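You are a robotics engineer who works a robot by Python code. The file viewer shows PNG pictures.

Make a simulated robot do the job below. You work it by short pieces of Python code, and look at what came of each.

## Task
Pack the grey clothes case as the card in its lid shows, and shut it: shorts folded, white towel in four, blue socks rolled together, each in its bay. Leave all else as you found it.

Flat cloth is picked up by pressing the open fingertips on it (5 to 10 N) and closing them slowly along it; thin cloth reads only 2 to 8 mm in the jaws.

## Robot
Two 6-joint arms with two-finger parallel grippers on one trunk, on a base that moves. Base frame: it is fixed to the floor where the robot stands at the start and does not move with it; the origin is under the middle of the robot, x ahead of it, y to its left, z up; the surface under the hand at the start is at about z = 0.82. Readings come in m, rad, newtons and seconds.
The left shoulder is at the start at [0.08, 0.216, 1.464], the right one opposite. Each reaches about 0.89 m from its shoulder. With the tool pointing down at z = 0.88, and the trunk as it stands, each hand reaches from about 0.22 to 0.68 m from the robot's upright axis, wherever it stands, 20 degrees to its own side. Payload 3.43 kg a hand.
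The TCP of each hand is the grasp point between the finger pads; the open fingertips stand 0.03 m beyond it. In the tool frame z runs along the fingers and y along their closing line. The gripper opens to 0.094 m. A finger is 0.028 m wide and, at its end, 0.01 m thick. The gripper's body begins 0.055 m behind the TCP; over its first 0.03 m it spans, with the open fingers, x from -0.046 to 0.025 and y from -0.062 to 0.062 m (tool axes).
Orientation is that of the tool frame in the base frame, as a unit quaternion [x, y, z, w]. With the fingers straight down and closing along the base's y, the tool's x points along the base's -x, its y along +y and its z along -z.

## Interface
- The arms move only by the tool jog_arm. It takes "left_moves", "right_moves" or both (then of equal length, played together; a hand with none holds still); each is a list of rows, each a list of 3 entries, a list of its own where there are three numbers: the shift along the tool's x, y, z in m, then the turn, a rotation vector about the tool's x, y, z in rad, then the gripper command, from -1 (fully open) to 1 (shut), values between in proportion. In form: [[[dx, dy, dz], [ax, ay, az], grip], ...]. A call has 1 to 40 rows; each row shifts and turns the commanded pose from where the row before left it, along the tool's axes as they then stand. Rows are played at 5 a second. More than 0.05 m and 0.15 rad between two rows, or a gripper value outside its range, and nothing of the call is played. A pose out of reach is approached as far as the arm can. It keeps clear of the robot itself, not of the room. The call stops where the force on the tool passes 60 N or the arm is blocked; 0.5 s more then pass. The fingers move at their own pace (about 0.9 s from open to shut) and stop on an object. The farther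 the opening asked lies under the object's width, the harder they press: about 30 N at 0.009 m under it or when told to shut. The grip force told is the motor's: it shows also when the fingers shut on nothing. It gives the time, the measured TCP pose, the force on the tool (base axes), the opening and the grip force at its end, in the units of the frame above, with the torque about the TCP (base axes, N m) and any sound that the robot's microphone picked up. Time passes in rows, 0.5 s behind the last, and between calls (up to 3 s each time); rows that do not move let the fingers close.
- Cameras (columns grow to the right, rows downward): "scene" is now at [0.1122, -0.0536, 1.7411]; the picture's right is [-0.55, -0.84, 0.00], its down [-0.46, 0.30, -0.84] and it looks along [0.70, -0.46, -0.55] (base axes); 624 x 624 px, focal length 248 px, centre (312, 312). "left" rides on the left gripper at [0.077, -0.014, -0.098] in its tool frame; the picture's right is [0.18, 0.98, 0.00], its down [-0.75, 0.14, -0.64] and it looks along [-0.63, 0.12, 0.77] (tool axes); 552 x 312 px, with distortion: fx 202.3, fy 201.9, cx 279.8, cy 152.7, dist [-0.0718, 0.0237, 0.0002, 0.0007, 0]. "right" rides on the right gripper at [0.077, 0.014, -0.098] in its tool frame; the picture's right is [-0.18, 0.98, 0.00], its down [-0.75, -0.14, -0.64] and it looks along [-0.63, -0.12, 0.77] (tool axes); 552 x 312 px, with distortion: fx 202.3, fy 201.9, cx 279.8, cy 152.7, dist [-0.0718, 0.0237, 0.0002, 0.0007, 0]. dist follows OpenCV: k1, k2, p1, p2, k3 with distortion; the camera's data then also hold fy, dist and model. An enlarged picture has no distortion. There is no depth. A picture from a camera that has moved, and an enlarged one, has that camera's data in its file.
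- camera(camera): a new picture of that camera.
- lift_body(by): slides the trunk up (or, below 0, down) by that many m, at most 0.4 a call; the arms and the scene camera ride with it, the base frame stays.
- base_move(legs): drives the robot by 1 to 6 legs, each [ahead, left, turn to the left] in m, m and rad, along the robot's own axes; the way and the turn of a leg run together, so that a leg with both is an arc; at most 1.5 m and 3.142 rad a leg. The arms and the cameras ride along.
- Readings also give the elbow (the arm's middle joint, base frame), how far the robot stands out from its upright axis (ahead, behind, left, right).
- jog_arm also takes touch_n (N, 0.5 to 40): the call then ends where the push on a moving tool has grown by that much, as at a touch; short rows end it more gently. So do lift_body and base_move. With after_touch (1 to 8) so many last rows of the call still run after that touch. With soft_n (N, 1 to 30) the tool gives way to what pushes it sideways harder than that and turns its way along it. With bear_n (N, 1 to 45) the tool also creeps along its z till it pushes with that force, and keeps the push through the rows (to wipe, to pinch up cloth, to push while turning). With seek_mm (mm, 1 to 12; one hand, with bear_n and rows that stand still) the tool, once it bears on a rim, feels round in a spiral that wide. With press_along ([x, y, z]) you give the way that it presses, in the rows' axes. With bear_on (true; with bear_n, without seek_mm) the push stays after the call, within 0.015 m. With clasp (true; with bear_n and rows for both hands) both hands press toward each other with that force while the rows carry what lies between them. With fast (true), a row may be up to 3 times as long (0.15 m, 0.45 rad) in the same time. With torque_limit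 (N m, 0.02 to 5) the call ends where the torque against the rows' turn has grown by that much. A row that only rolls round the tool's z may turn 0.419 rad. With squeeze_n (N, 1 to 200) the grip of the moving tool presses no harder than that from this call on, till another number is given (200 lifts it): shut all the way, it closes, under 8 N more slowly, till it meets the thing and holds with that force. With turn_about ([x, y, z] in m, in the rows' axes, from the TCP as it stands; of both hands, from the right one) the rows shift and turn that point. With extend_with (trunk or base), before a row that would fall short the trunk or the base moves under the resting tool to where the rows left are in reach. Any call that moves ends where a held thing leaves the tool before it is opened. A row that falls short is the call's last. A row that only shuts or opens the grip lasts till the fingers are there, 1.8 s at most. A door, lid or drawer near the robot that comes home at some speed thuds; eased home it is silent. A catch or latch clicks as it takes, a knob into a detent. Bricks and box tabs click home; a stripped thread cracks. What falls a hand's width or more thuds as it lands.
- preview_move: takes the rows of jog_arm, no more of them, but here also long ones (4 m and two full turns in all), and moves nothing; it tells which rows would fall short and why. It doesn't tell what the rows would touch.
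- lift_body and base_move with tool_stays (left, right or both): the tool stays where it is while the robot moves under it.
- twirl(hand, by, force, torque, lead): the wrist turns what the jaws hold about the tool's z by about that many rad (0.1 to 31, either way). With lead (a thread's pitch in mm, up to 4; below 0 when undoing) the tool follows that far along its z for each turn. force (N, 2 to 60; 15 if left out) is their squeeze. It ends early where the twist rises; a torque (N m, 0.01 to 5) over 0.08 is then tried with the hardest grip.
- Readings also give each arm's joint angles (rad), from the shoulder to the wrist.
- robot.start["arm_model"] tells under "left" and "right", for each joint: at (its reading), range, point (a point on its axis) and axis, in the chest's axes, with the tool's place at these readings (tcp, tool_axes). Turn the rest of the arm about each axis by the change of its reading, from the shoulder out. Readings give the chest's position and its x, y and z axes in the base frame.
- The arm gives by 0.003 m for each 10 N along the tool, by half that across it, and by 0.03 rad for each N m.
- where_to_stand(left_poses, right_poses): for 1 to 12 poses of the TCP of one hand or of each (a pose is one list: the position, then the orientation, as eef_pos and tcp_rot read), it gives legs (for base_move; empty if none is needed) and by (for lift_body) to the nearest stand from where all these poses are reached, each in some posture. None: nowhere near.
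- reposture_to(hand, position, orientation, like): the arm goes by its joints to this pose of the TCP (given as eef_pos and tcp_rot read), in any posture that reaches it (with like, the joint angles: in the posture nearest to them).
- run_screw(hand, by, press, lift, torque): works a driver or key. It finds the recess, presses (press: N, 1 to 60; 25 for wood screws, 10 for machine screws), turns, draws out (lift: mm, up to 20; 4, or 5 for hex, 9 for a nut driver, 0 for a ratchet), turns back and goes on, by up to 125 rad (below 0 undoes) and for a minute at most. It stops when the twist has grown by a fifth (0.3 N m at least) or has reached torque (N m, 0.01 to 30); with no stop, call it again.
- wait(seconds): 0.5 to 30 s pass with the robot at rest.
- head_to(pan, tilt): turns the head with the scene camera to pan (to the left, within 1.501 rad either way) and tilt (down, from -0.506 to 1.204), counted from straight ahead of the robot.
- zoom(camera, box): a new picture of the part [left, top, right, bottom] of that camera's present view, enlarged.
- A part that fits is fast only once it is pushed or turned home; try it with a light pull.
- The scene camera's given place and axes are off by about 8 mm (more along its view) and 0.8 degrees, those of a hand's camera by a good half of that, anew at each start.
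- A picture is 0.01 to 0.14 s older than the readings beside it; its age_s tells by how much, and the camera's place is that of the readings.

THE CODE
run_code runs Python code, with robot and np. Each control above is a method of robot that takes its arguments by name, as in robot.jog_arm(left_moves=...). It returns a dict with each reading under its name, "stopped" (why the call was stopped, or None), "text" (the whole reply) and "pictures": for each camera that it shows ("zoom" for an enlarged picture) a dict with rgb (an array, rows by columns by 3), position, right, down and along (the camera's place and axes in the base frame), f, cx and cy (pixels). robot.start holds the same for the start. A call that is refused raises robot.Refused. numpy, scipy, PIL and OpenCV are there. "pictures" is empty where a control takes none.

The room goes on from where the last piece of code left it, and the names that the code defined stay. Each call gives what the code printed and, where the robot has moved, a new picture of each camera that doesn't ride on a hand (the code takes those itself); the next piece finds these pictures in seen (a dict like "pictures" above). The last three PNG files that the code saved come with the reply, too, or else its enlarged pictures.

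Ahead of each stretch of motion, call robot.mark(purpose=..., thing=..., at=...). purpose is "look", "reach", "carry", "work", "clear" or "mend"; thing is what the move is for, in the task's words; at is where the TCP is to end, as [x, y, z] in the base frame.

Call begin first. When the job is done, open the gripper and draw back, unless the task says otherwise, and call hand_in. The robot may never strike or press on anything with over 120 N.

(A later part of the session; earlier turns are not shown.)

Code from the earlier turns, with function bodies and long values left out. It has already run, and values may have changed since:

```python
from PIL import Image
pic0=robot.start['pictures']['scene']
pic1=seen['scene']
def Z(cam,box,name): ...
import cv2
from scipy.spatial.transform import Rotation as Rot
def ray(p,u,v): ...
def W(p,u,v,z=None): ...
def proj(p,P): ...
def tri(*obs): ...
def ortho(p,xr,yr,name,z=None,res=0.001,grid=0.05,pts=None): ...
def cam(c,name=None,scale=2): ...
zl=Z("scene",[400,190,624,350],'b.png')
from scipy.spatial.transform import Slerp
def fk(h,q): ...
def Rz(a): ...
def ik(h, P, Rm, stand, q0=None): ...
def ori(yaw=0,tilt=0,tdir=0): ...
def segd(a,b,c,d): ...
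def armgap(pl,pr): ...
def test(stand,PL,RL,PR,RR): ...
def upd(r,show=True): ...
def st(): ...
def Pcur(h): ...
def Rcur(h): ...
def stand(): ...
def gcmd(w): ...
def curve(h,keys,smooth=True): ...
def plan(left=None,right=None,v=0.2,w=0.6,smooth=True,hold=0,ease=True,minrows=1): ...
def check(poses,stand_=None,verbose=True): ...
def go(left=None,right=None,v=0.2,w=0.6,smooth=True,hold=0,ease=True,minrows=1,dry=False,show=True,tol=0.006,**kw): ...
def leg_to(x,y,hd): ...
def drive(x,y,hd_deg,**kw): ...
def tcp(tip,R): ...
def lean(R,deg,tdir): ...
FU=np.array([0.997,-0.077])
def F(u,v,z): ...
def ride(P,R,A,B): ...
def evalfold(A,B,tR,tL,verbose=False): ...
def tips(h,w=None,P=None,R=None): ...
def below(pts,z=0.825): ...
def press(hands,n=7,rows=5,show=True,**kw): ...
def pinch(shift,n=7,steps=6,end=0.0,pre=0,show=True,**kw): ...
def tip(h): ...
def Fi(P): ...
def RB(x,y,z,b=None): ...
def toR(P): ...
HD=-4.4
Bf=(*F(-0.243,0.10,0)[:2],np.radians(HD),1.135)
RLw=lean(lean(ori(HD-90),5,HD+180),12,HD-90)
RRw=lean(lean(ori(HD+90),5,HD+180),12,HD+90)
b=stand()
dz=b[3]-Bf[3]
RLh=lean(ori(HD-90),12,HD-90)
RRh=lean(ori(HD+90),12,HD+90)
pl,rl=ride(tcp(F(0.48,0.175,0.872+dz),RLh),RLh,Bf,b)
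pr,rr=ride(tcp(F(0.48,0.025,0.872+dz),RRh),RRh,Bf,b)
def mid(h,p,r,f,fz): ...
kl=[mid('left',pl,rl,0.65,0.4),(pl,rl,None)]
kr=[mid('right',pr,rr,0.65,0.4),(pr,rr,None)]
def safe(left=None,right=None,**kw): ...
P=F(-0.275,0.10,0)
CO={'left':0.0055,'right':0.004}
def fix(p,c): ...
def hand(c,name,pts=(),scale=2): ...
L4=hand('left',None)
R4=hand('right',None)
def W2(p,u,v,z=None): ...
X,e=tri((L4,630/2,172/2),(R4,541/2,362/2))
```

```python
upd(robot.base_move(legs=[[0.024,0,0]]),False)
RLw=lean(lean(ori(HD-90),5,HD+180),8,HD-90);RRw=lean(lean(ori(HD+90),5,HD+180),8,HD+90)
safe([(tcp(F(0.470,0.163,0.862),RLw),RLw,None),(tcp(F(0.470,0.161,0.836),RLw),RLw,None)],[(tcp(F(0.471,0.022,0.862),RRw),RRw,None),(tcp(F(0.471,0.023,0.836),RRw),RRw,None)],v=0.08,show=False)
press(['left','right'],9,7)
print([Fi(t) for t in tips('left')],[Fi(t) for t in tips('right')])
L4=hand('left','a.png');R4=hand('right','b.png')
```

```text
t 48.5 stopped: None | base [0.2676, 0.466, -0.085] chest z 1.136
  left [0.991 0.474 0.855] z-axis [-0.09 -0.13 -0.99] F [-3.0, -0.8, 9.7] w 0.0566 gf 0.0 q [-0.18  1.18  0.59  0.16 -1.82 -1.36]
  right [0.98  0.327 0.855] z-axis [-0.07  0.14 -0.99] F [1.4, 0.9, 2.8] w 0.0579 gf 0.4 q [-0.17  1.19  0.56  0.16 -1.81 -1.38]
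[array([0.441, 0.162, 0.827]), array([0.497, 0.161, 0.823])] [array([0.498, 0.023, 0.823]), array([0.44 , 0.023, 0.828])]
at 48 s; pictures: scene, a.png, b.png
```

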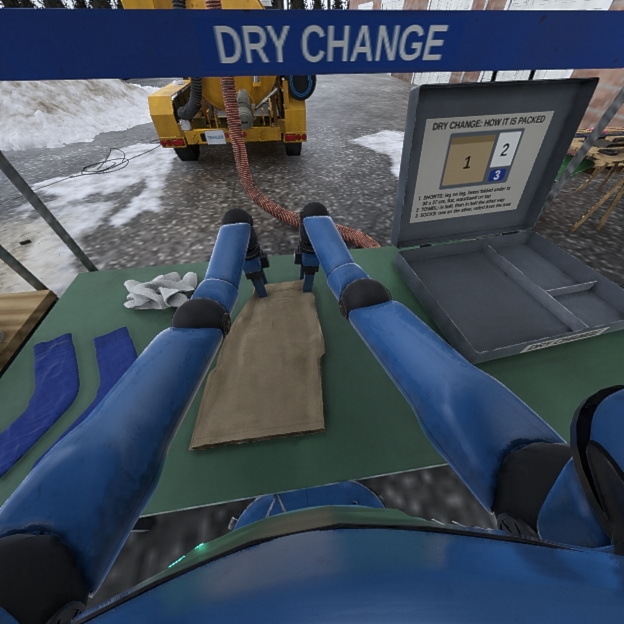

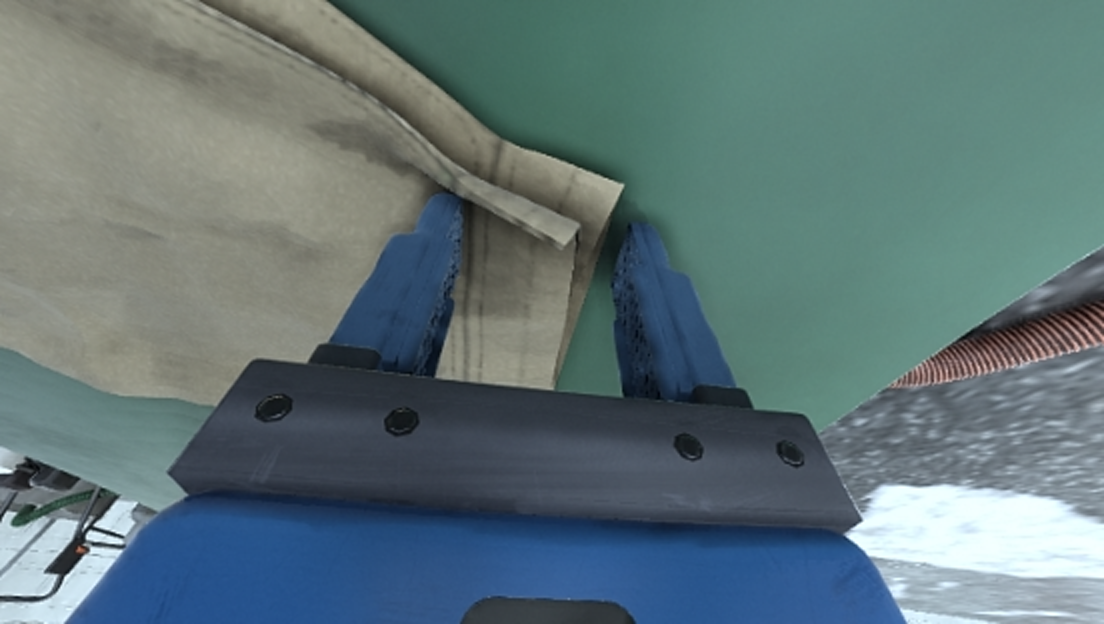

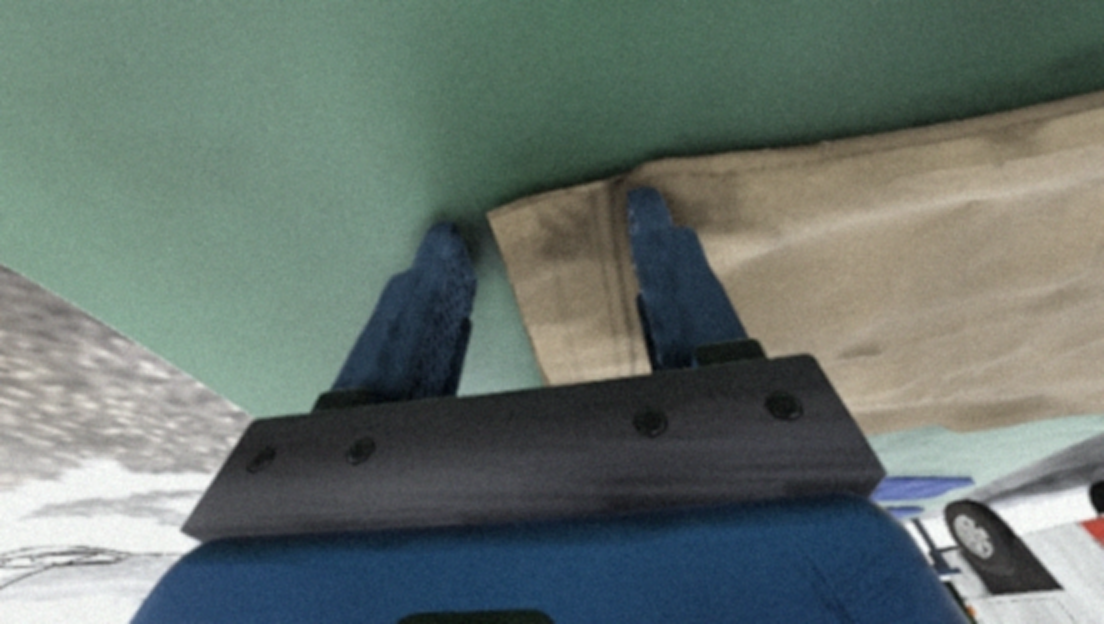

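```python
pinch({'left':np.r_[-FU*0.018,0],'right':np.r_[-FU*0.018,0]},n=8,pre=2)
L4=hand('left','a.png');R4=hand('right','b.png')
```

```text
t 51.2 stopped: None | base [0.2676, 0.466, -0.085] chest z 1.136
  left [0.973 0.475 0.856] z-axis [-0.09 -0.13 -0.99] F [2.3, 0.3, 7.3] w 0.0102 gf 29.0 q [-0.18  1.08  0.79  0.16 -1.92 -1.34]
  right [0.962 0.329 0.857] z-axis [-0.07  0.14 -0.99] F [4.1, 0.0, 10.0] w 0.0083 gf 23.0 q [-0.17  1.08  0.79  0.16 -1.93 -1.36]
at 51 s; pictures: scene, a.png, b.png
```

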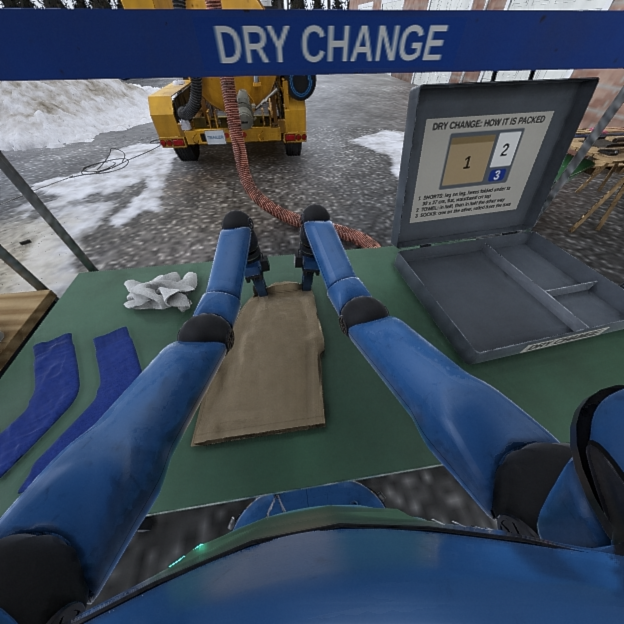

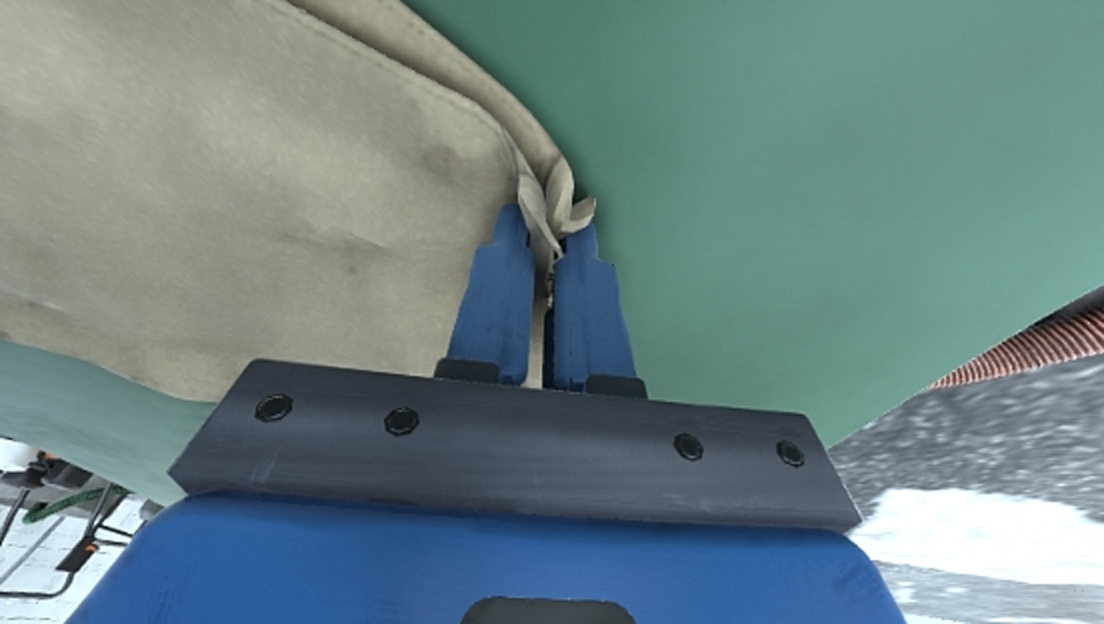

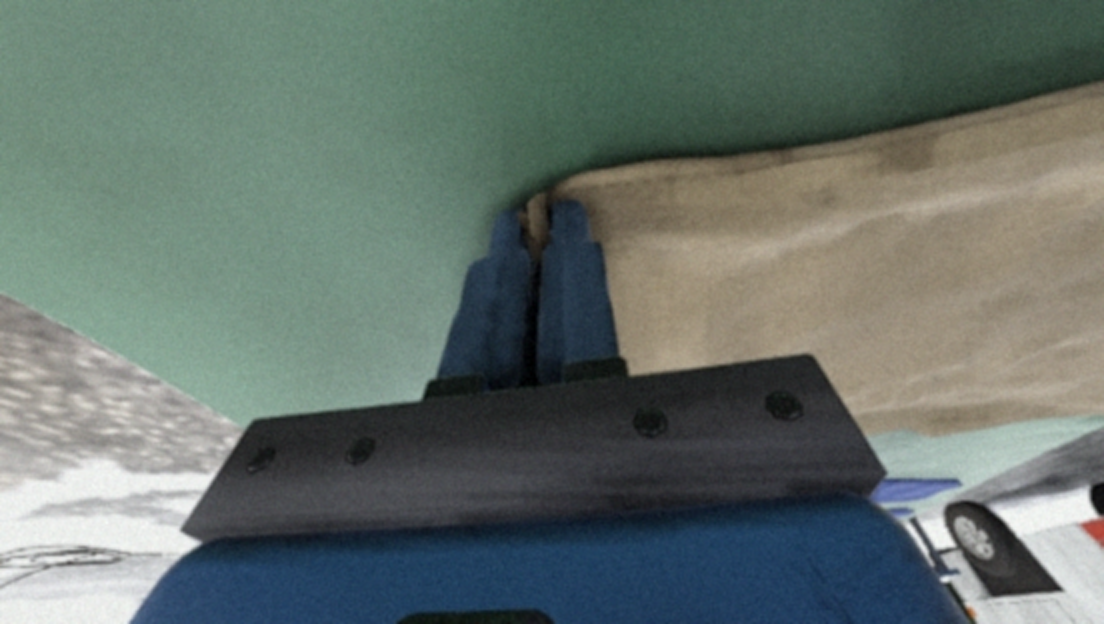

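```python
robot.mark(purpose="carry",thing="shorts",at=[0.90,-0.25,0.87])
upd(robot.lift_body(by=0.30))
L4=hand('left','a.png')
def RW(h,tilt,hd=0,ln=8): 
    s=-1 if h=='left' else 1
    return lean(lean(ori(hd+s*90),ln,hd+s*90),tilt,hd)
kl=[(tcp(F(0.40,0.162,1.25),RW('left',30,HD)),RW('left',30,HD),None),(tcp(F(0.39,0.162,1.345),RW('left',45,HD)),RW('left',45,HD),None)]
kr=[(tcp(F(0.40,0.021,1.25),RW('right',30,HD)),RW('right',30,HD),None),(tcp(F(0.39,0.021,1.345),RW('right',45,HD)),RW('right',45,HD),None)]
go(kl,kr,v=0.15,dry=True)
```

```text
t 55.7 stopped: None | base [0.2676, 0.466, -0.085] chest z 1.4352
  left [0.973 0.475 1.149] z-axis [-0.1  -0.13 -0.99] F [-1.8, 1.0, -1.2] w 0.0102 gf 28.4 q [-0.18  1.08  0.78  0.16 -1.92 -1.34]
  right [0.963 0.329 1.151] z-axis [-0.08  0.14 -0.99] F [0.9, 1.0, 0.5] w 0.0064 gf 17.1 q [-0.17  1.08  0.79  0.16 -1.93 -1.36]
left rows 10 max err 0.017 at 4 min elbow z 1.19 max dq 0.26 end q [-0.3   0.79  2.06 -0.09 -2.01 -1.4 ]
right rows 10 max err 0.018 at 4 min elbow z 1.19 max dq 0.25 end q [-0.26  0.78  2.07 -0.05 -2.01 -1.41]
min arm gap 0.14 at 3
left hand would fall short: row 2, 3, 4, 5 (row 2: joint 5 at its end (1 is at the shoulder); short by 0.013 m and 0.052 rad; the last pose is in reach with the trunk moved by 0.05 m; with extend_with the robot looks for a place from which the rows are in reach)
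right hand would fall short: row 2, 3, 4, 5 (row 2: joint 5 at its end (1 is at the shoulder); short by 0.015 m and 0.052 rad; the last pose is in reach with the trunk moved by 0.05 m; with extend_with the robot looks for a place from which the rows are in reach)
at 56 s; pictures: scene, a.png
```

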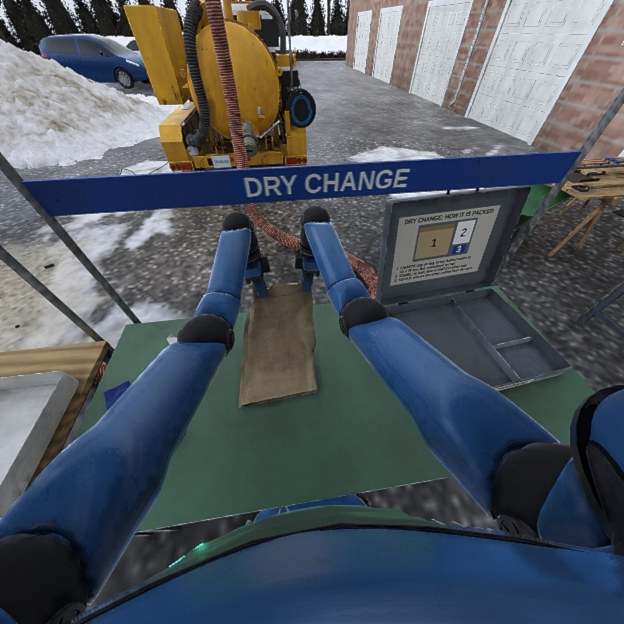

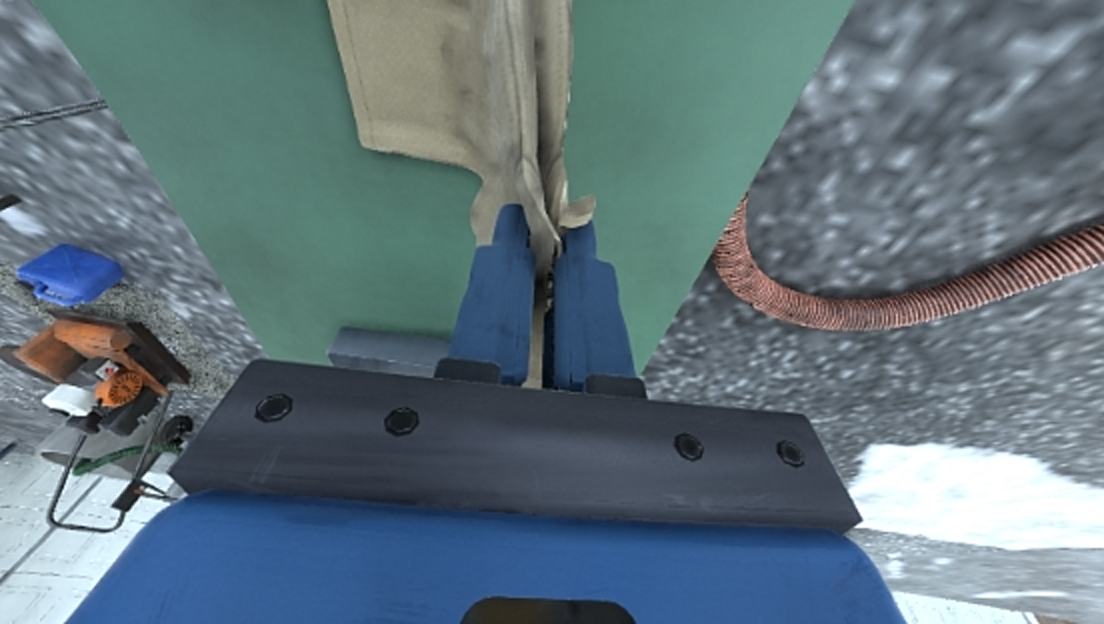

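```python
def tiltrange(x,z,cz,y=0.07):
    ok=[]
    for t in range(0,91,5):
        R=RW('left',t,0);q,e,p=ik('left',tcp([x,y,z],R),R,(0,0,0,cz),[-0.2,0.8,0,1.5,0,-1.6,-1.4])
        if e<0.001 and q[5]>-1.88 and 0.45<q[3]<2.45: ok.append(t)
    return (ok[0],ok[-1]) if ok else None
for cz in (1.435,):
  for x,z in [(0.70,1.2),(0.70,1.27),(0.70,1.345),(0.74,1.345),(0.74,1.25),(0.6,1.17),(0.5,1.07),(0.47,1.07),(0.55,1.0),(0.62,0.93),(0.70,0.85),(0.73,0.85)]: print(cz,x,z,tiltrange(x,z,cz))
```

```text
1.435 0.7 1.2 (30, 90)
1.435 0.7 1.27 (40, 90)
1.435 0.7 1.345 (50, 90)
1.435 0.74 1.345 (45, 90)
1.435 0.74 1.25 (30, 90)
1.435 0.6 1.17 (40, 90)
1.435 0.5 1.07 (30, 90)
1.435 0.47 1.07 (30, 90)
1.435 0.55 1.0 (15, 90)
1.435 0.62 0.93 (0, 90)
1.435 0.7 0.85 (15, 75)
1.435 0.73 0.85 (25, 70)
at 56 s; pictures: none, as the robot has not moved
```

```python
pic3=seen['scene']
print('banner R top',tri((pic3,578,152),(pic0,303,233)),'bottom',tri((pic3,563,181),(pic0,303,254)))
print('banner L top',tri((pic3,25,181),(pic1,228,125)),'bottom',tri((pic3,48,217),(pic1,232,148)))
print('lid TL',tri((pic3,390,199),(pic0,158,288),(zl,133,118)),'TR',tri((pic3,532,185),(pic0,289,259)))
def both(xy_l,xy_r,z,t,hd,zl=0):
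    return (tcp([*xy_l,z+zl],RW('left',t,hd)),RW('left',t,hd),None),(tcp([*xy_r,z],RW('right',t,hd)),RW('right',t,hd),None)
b=stand();hd=np.degrees(b[2])
ks=[both(RB(0.705,0.035,0)[:2],RB(0.705,-0.107,0)[:2],1.21,33,hd),both(RB(0.70,-0.005,0)[:2],RB(0.70,-0.147,0)[:2],1.355,54,hd)]
print(Rz(-b[2])@(tip('left')-[b[0],b[1],0]),Rz(-b[2])@(tip('right')-[b[0],b[1],0]))
safe([k[0] for k in ks],[k[1] for k in ks],v=0.13,w=0.5)
L4=hand('left','a.png');R4=hand('right','b.png');z7=Z('scene',[200,130,440,370],'c.png')
```

```text
banner R top (array([ 1.111, -0.657,  1.412]), [0.002011849629962046, 0.0020118496299623458]) bottom (array([ 1.078, -0.635,  1.33 ]), [0.0016590566252638276, 0.0016590566252633152])
banner L top (array([1.235, 1.026, 1.416]), [0.002833694897743841, 0.0028336948977434116]) bottom (array([1.274, 1.067, 1.303]), [0.0007135685716753636, 0.0007135685716750606])
lid TL (array([ 1.157, -0.02 ,  1.294]), [0.0032438826442855685, 0.004700657901286763, 0.003986792798058573]) TR (array([ 1.142, -0.593,  1.294]), [0.0025837678744243878, 0.002583767874424158])
[0.7   0.065 1.12 ] [ 0.702 -0.073  1.121]
t 59.7 stopped: None | base [0.2676, 0.466, -0.085] chest z 1.4352
  left [0.939 0.407 1.375] z-axis [ 0.79 -0.2  -0.58] F [-1.4, -0.9, -0.5] w 0.0106 gf 29.3 q [-0.41  0.85  1.84 -0.2  -1.74 -1.36]
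  right [0.928 0.257 1.372] z-axis [ 0.81  0.08 -0.59] F [2.5, 4.5, -1.5] w 0.0061 gf 16.0 q [-0.08  0.8   1.98  0.08 -1.83 -1.5 ]
at 61 s; pictures: scene, a.png, b.png, c.png
```

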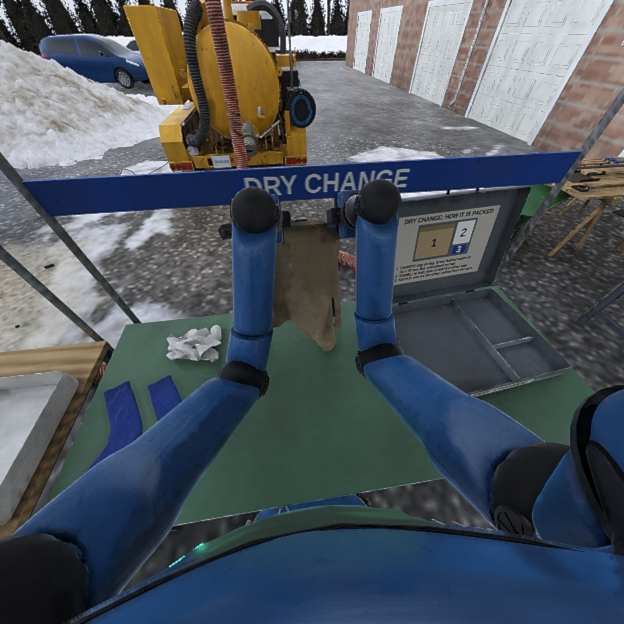

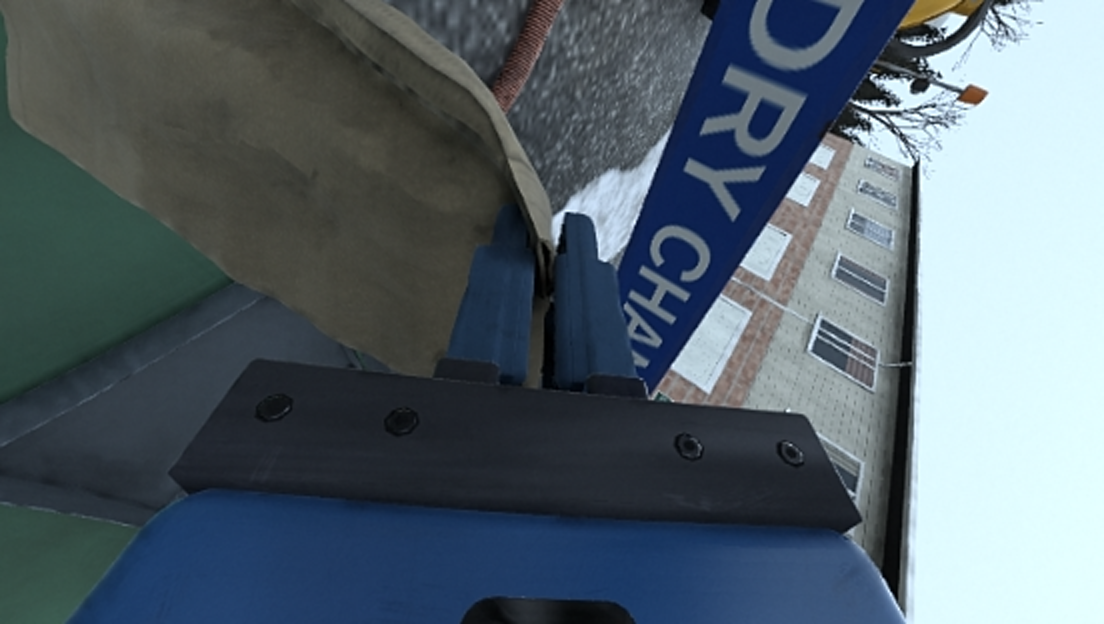

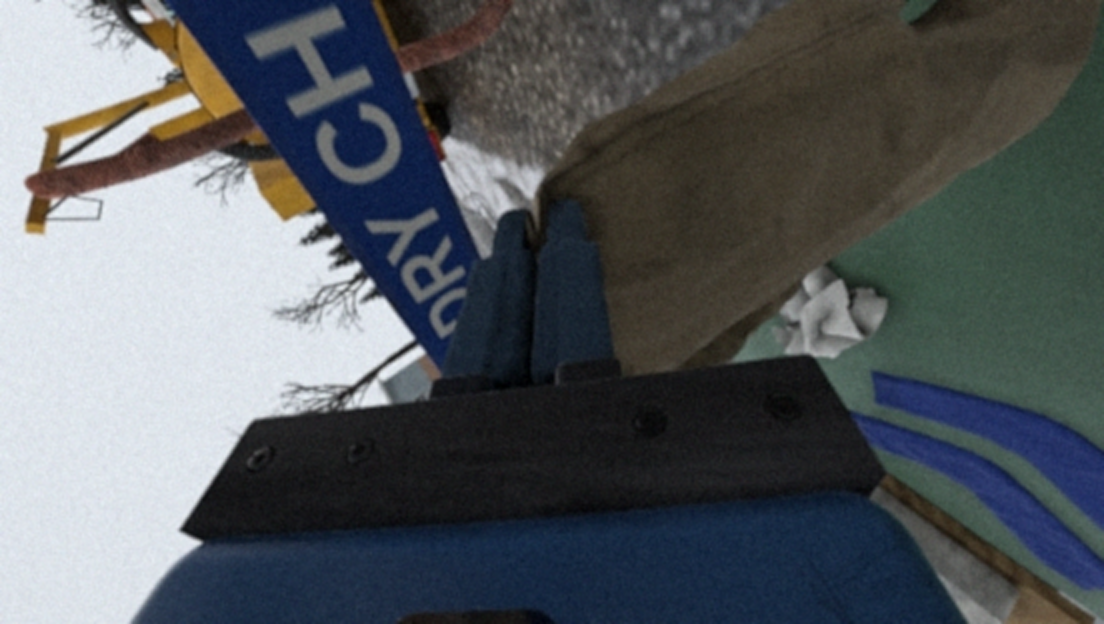

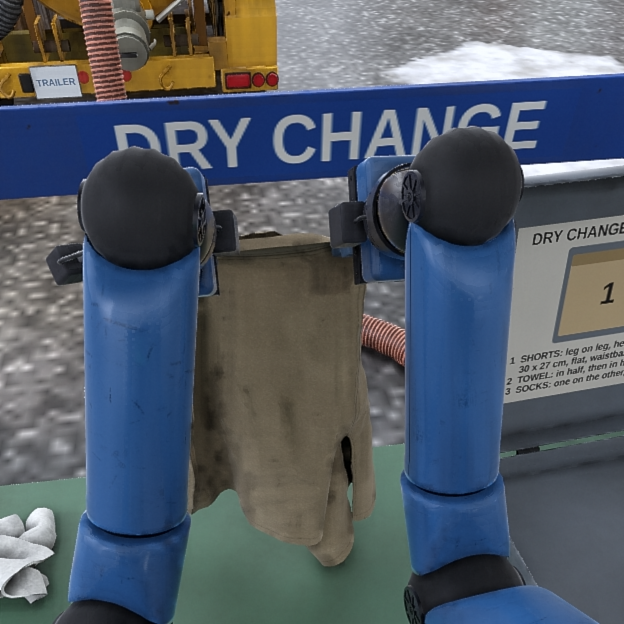

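```python
Z('scene',[255,205,375,365],'a.png');Z('left',[140,0,360,170],'b.png');Z('right',[240,0,552,200],'c.png');
```

```text
at 64 s; pictures: a.png, b.png, c.png
```

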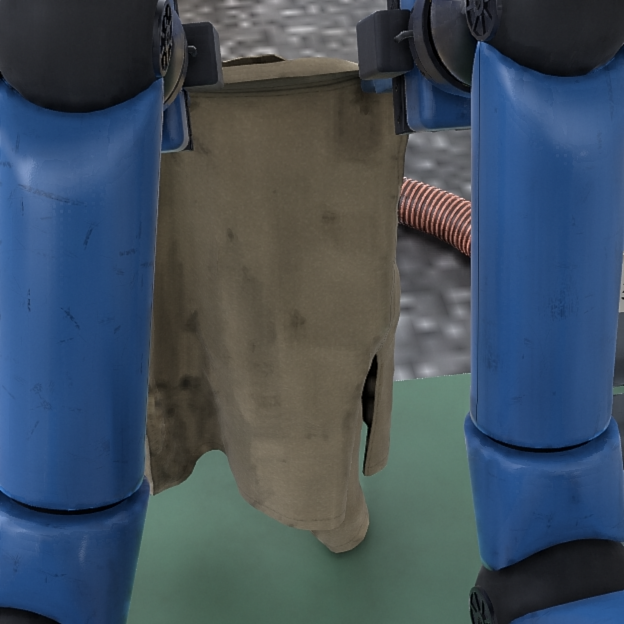

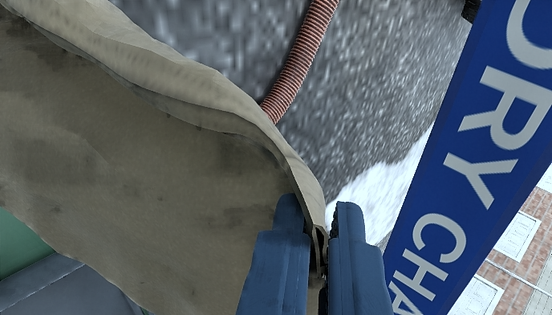

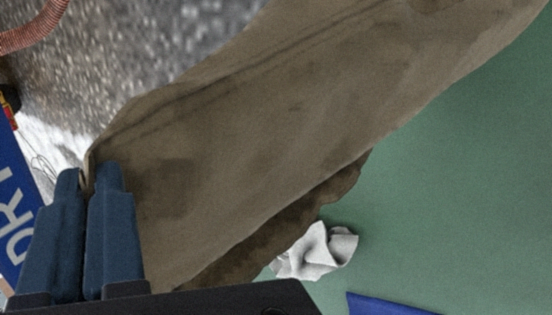

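```python
robot.mark(purpose="mend",thing="shorts",at=F(-0.075,0.0,0.87).tolist())
print(Fi(tip('left')),Fi(tip('right')))
def bothF(u,z,t,vl,vr,hd=HD): return both(F(u,vl,0)[:2],F(u,vr,0)[:2],z,t,hd)
vl,vr=Fi(tip('left'))[1],Fi(tip('right'))[1]
ks=[bothF(0.42,1.27,47,vl,vr),bothF(0.37,1.20,42,vl,vr)]
safe([k[0] for k in ks],[k[1] for k in ks],v=0.12,show=False)
b=stand();drive(b[0]-0.19*FU[0],b[1]-0.19*FU[1],HD)
print(Fi(tip('left')),Fi(tip('right')))
L4=hand('left','a.png');z7=Z('scene',[200,180,420,400],'c.png')
```

```text
[0.449 0.091 1.357] [ 0.45  -0.051  1.354]
t 69.2 stopped: None | base [0.0759, 0.4755, -0.074] chest z 1.4353
  left [0.673 0.433 1.222] z-axis [ 0.65 -0.19 -0.74] F [-0.2, -2.7, 0.2] w 0.0102 gf 29.4 q [-0.45  0.51  2.   -0.17 -1.78 -1.26]
  right [0.662 0.282 1.223] z-axis [ 0.68  0.09 -0.73] F [2.7, 3.9, -2.2] w 0.0061 gf 16.2 q [-0.09  0.44  2.15  0.08 -1.84 -1.48]
[0.177 0.097 1.2  ] [ 0.179 -0.046  1.201]
at 70 s; pictures: scene, a.png, c.png
```

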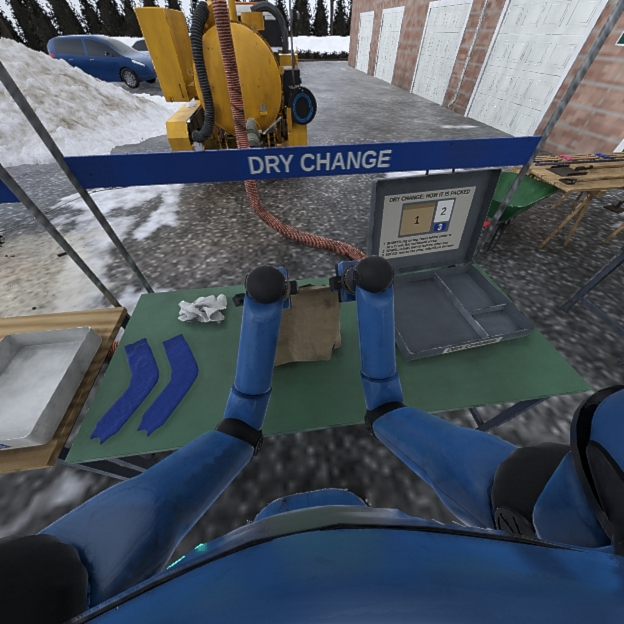

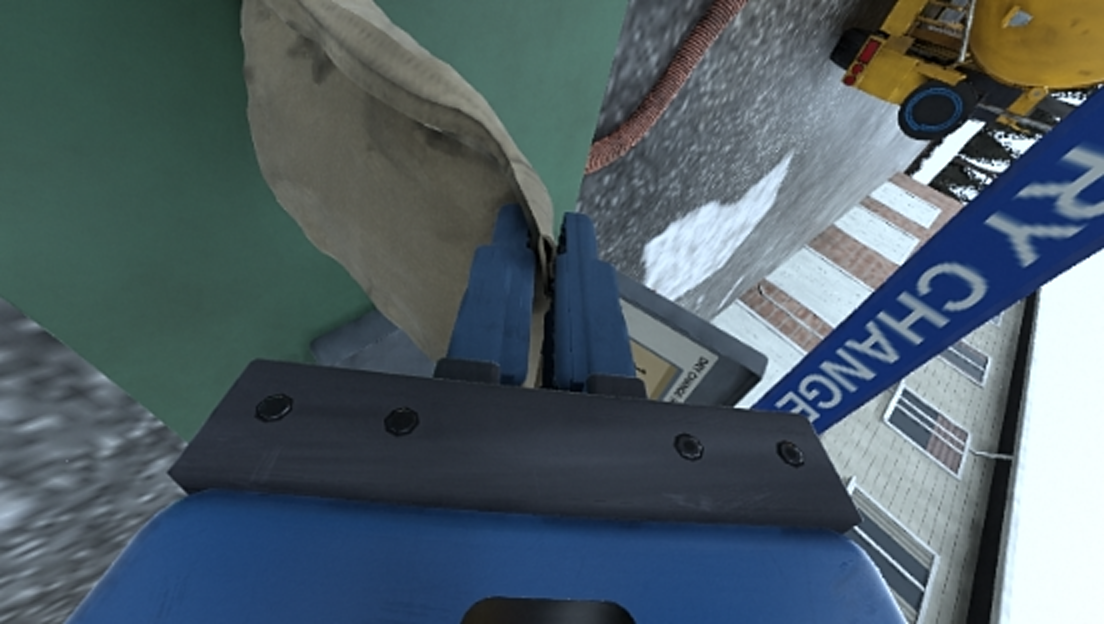

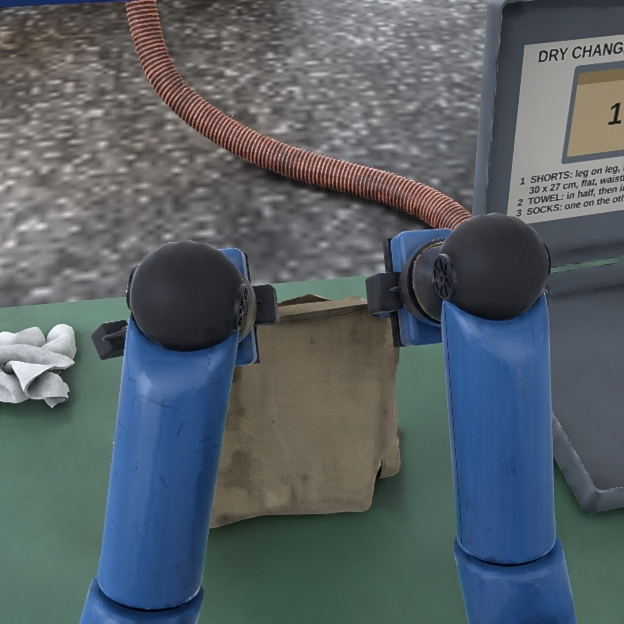

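```python
print(Fi(W(z7,300,517,0.835)),Fi(W(z7,215,527,0.835)),Fi(W(z7,366,511,0.835)))
R4=hand('right','b.png')
ortho(L4,(0.5,1.0),(0.1,0.7),'a.png');
```

```text
[0.16  0.039 0.835] [0.161 0.155 0.835] [ 0.156 -0.052  0.835]
at 72 s; pictures: b.png, a.png
```

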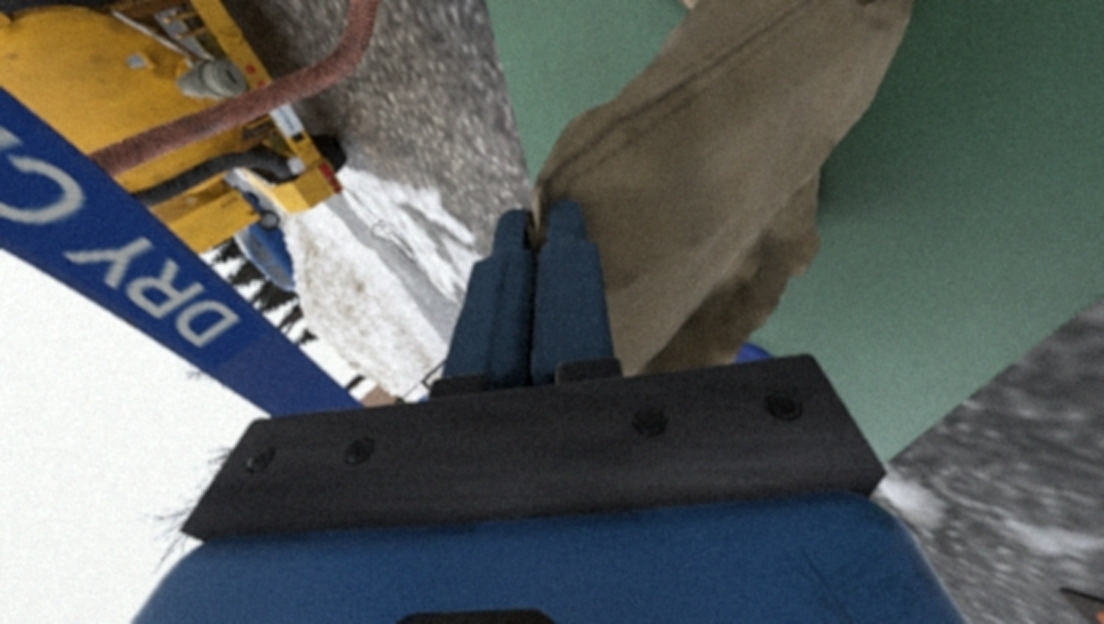

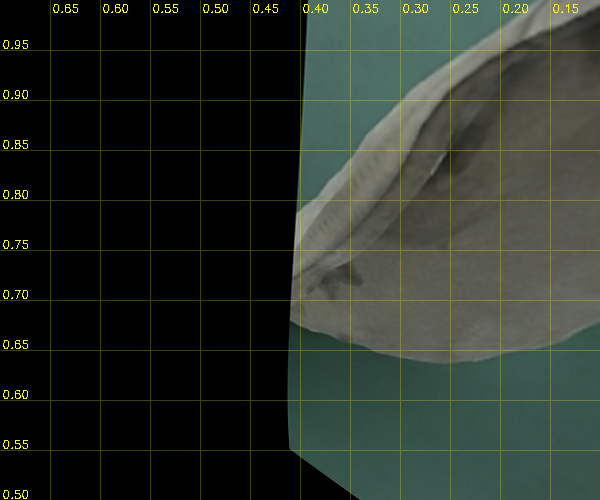

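```python
vl,vr=0.097,-0.045
ks=[bothF(0.23,1.33,56,vl,vr),bothF(0.33,1.385,58,vl,vr),bothF(0.45,1.385,58,vl,vr)]
safe([k[0] for k in ks],[k[1] for k in ks],v=0.13,hold=3,show=False)
ks=[bothF(0.43,1.31,52,vl,vr),bothF(0.385,1.255,48,vl,vr),bothF(0.32,1.20,42,vl,vr),bothF(0.2,1.09,30,vl,vr)]
safe([k[0] for k in ks],[k[1] for k in ks],v=0.11)
print(Fi(tip('left')),Fi(tip('right')))
z7=Z('scene',[200,220,420,440],'c.png');print(Fi(W(z7,300,400,0.83)))
L4=hand('left','a.png');R4=hand('right','b.png')
```

```text
t 82.0 stopped: None | base [0.0763, 0.4754, -0.074] chest z 1.4353
  left [0.698 0.431 1.117] z-axis [ 0.48 -0.18 -0.86] F [-1.9, 0.8, -1.1] w 0.0102 gf 28.6 q [-0.4   0.49  1.73 -0.06 -1.67 -1.23]
  right [0.689 0.282 1.115] z-axis [ 0.51  0.1  -0.85] F [3.3, 1.0, -0.6] w 0.0061 gf 16.5 q [-0.09  0.4   1.87  0.09 -1.72 -1.48]
[0.198 0.096 1.091] [ 0.2   -0.044  1.089]
[0.168 0.038 0.83 ]
at 82 s; pictures: scene, c.png, a.png, b.png
```

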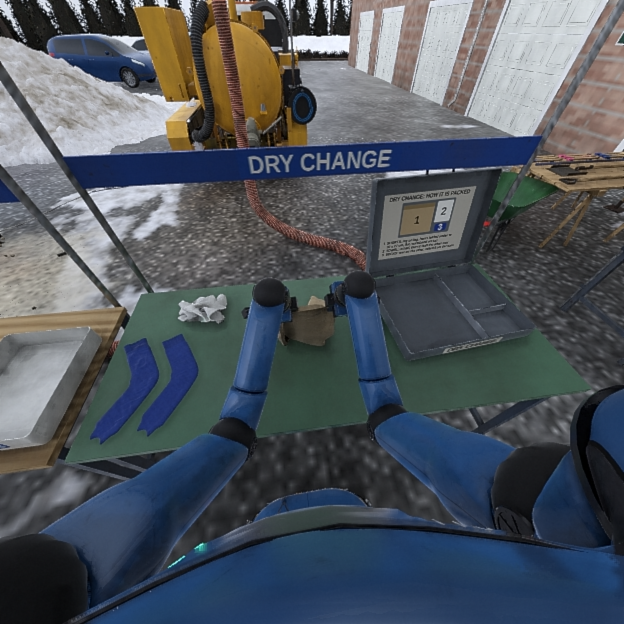

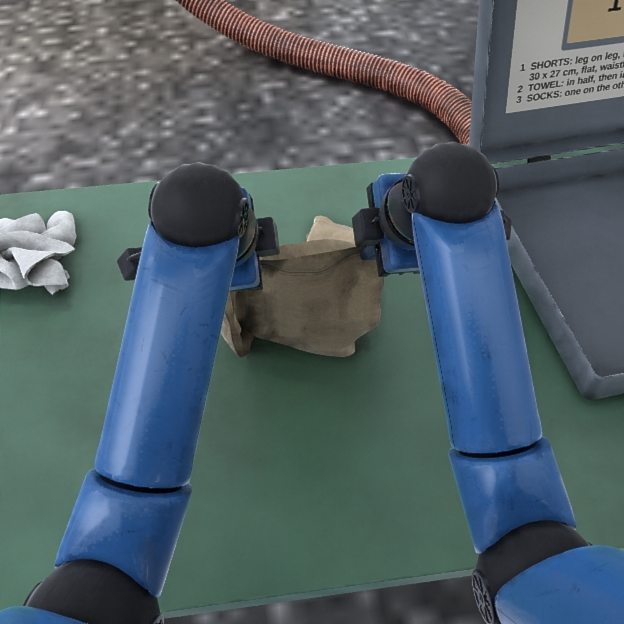

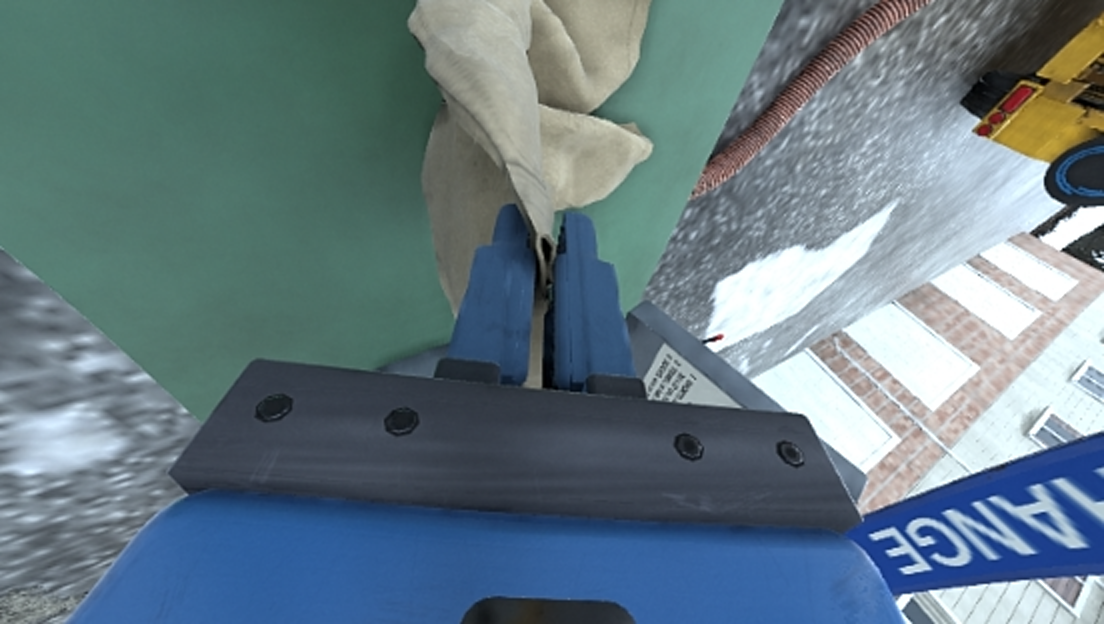

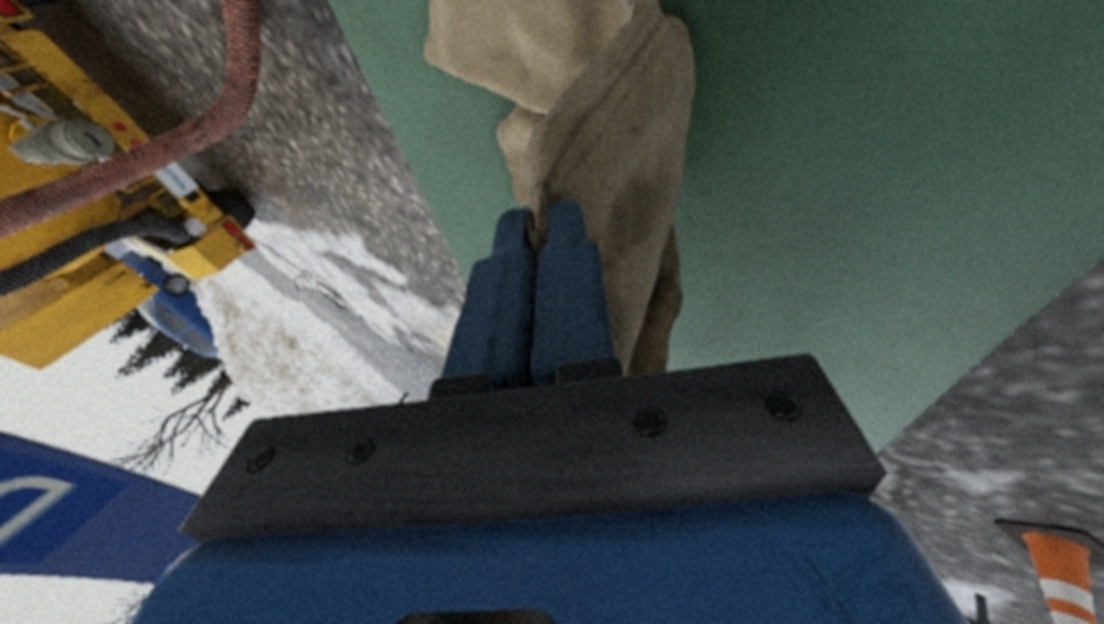

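```python
print(Fi(W(z7,300,348,0.835)))
ks=[bothF(0.06,0.96,15,vl,vr),bothF(-0.03,0.88,5,vl,vr),bothF(-0.072,0.845,0,vl,vr)]
safe([k[0] for k in ks],[k[1] for k in ks],v=0.11)
z7=Z('scene',[200,280,420,500],'c.png')
L4=hand('left','a.png');R4=hand('right','b.png')
```

```text
[0.25  0.027 0.835]
t 86.4 stopped: None | base [0.0763, 0.4754, -0.074] chest z 1.4353
  left [0.444 0.452 0.876] z-axis [-0.01 -0.13 -0.99] F [1.0, 0.3, 0.5] w 0.009 gf 24.7 q [-0.57 -0.04  1.75  0.12 -1.64 -0.99]
  right [0.432 0.301 0.876] z-axis [ 0.01  0.14 -0.99] F [3.4, -0.5, -1.5] w 0.0061 gf 16.3 q [-0.13 -0.18  1.89  0.14 -1.7  -1.42]
at 86 s; pictures: scene, c.png, a.png, b.png
```

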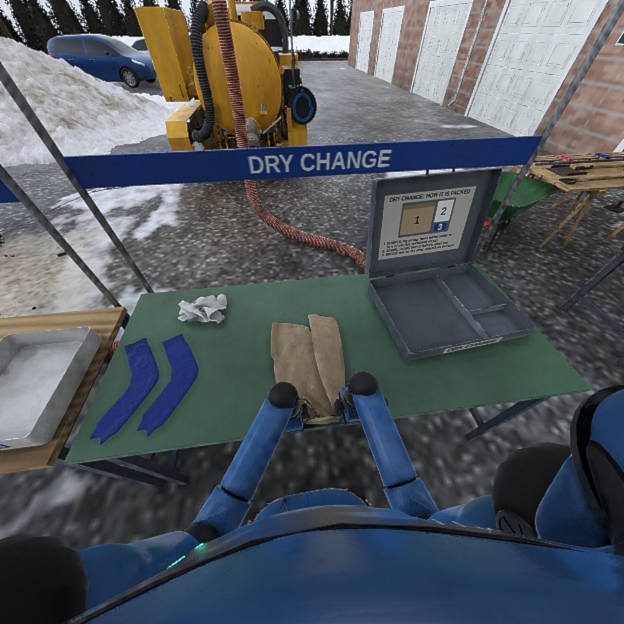

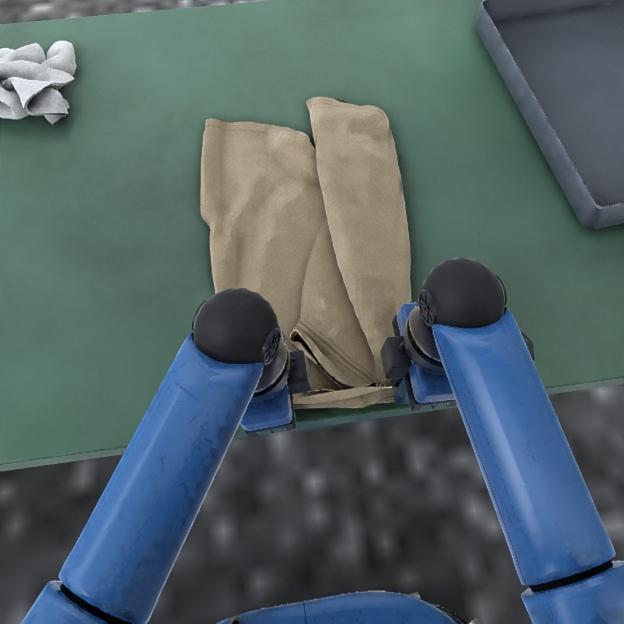

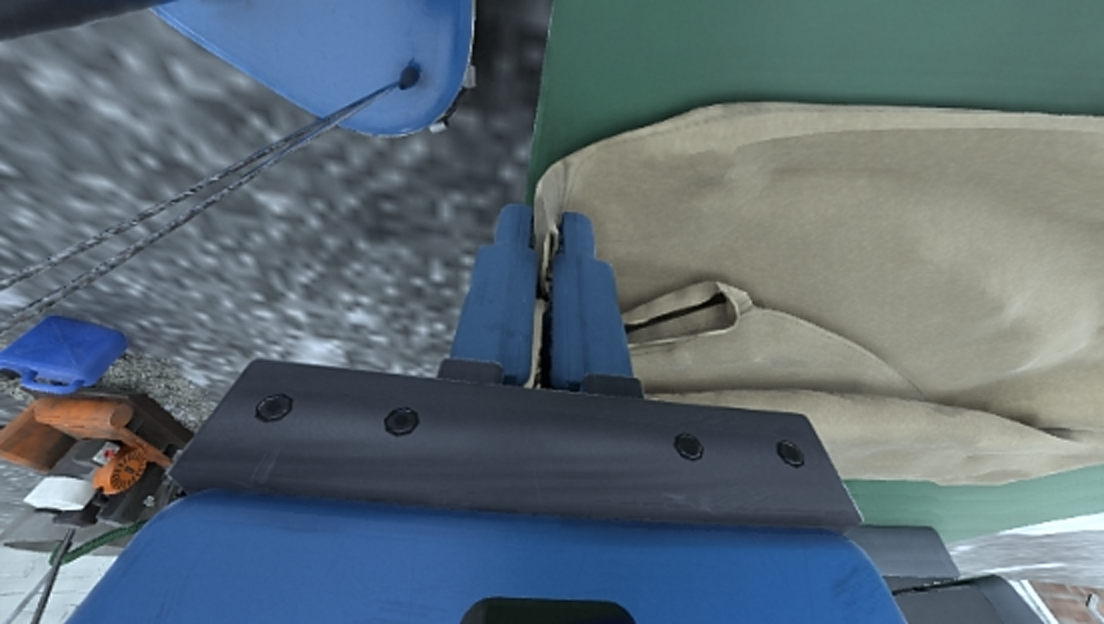

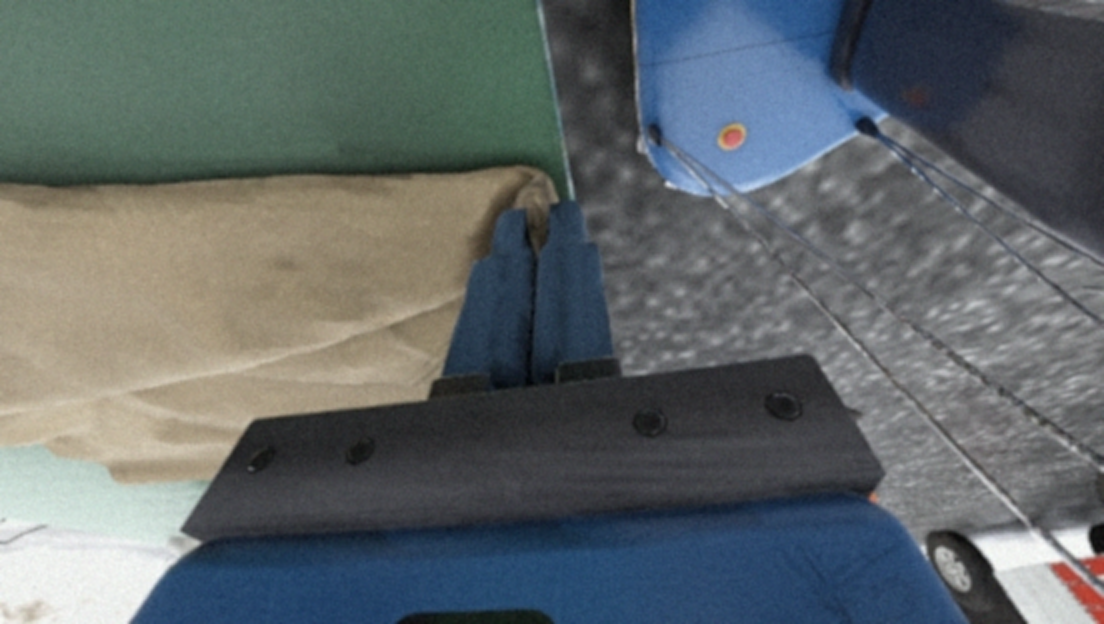

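```python
Rl=Rcur('left');Rr=Rcur('right')
kl=[(tcp(F(-0.092,vl,0.843),Rl),None,0.05),(tcp(F(-0.10,vl+0.01,0.90),Rl),None,0.055),(tcp(F(-0.03,vl+0.09,0.97),RW('left',10,HD)),RW('left',10,HD),0.055)]
kr=[(tcp(F(-0.092,vr,0.843),Rr),None,0.05),(tcp(F(-0.10,vr-0.01,0.90),Rr),None,0.055),(tcp(F(-0.03,vr-0.07,0.97),RW('right',10,HD)),RW('right',10,HD),0.055)]
safe(kl,kr,v=0.13)
z7=Z('scene',[240,295,390,445],'c.png')
L4=hand('left','a.png');ortho(z7,(0.35,1.0),(0.15,0.65),'b.png',z=0.83,res=0.0008);
```

```text
t 89.8 stopped: None | base [0.0763, 0.4754, -0.074] chest z 1.4353
  left [0.488 0.539 0.999] z-axis [ 0.16 -0.15 -0.97] F [-2.0, 1.4, 0.1] w 0.0554 gf 0.1 q [-0.32 -0.07  2.16  0.09 -1.88 -1.24]
  right [0.464 0.229 0.998] z-axis [ 0.18  0.13 -0.97] F [3.6, 1.0, -1.0] w 0.0544 gf 0.2 q [ 0.11 -0.11  2.2   0.18 -1.93 -1.62]
at 90 s; pictures: scene, c.png, a.png, b.png
```

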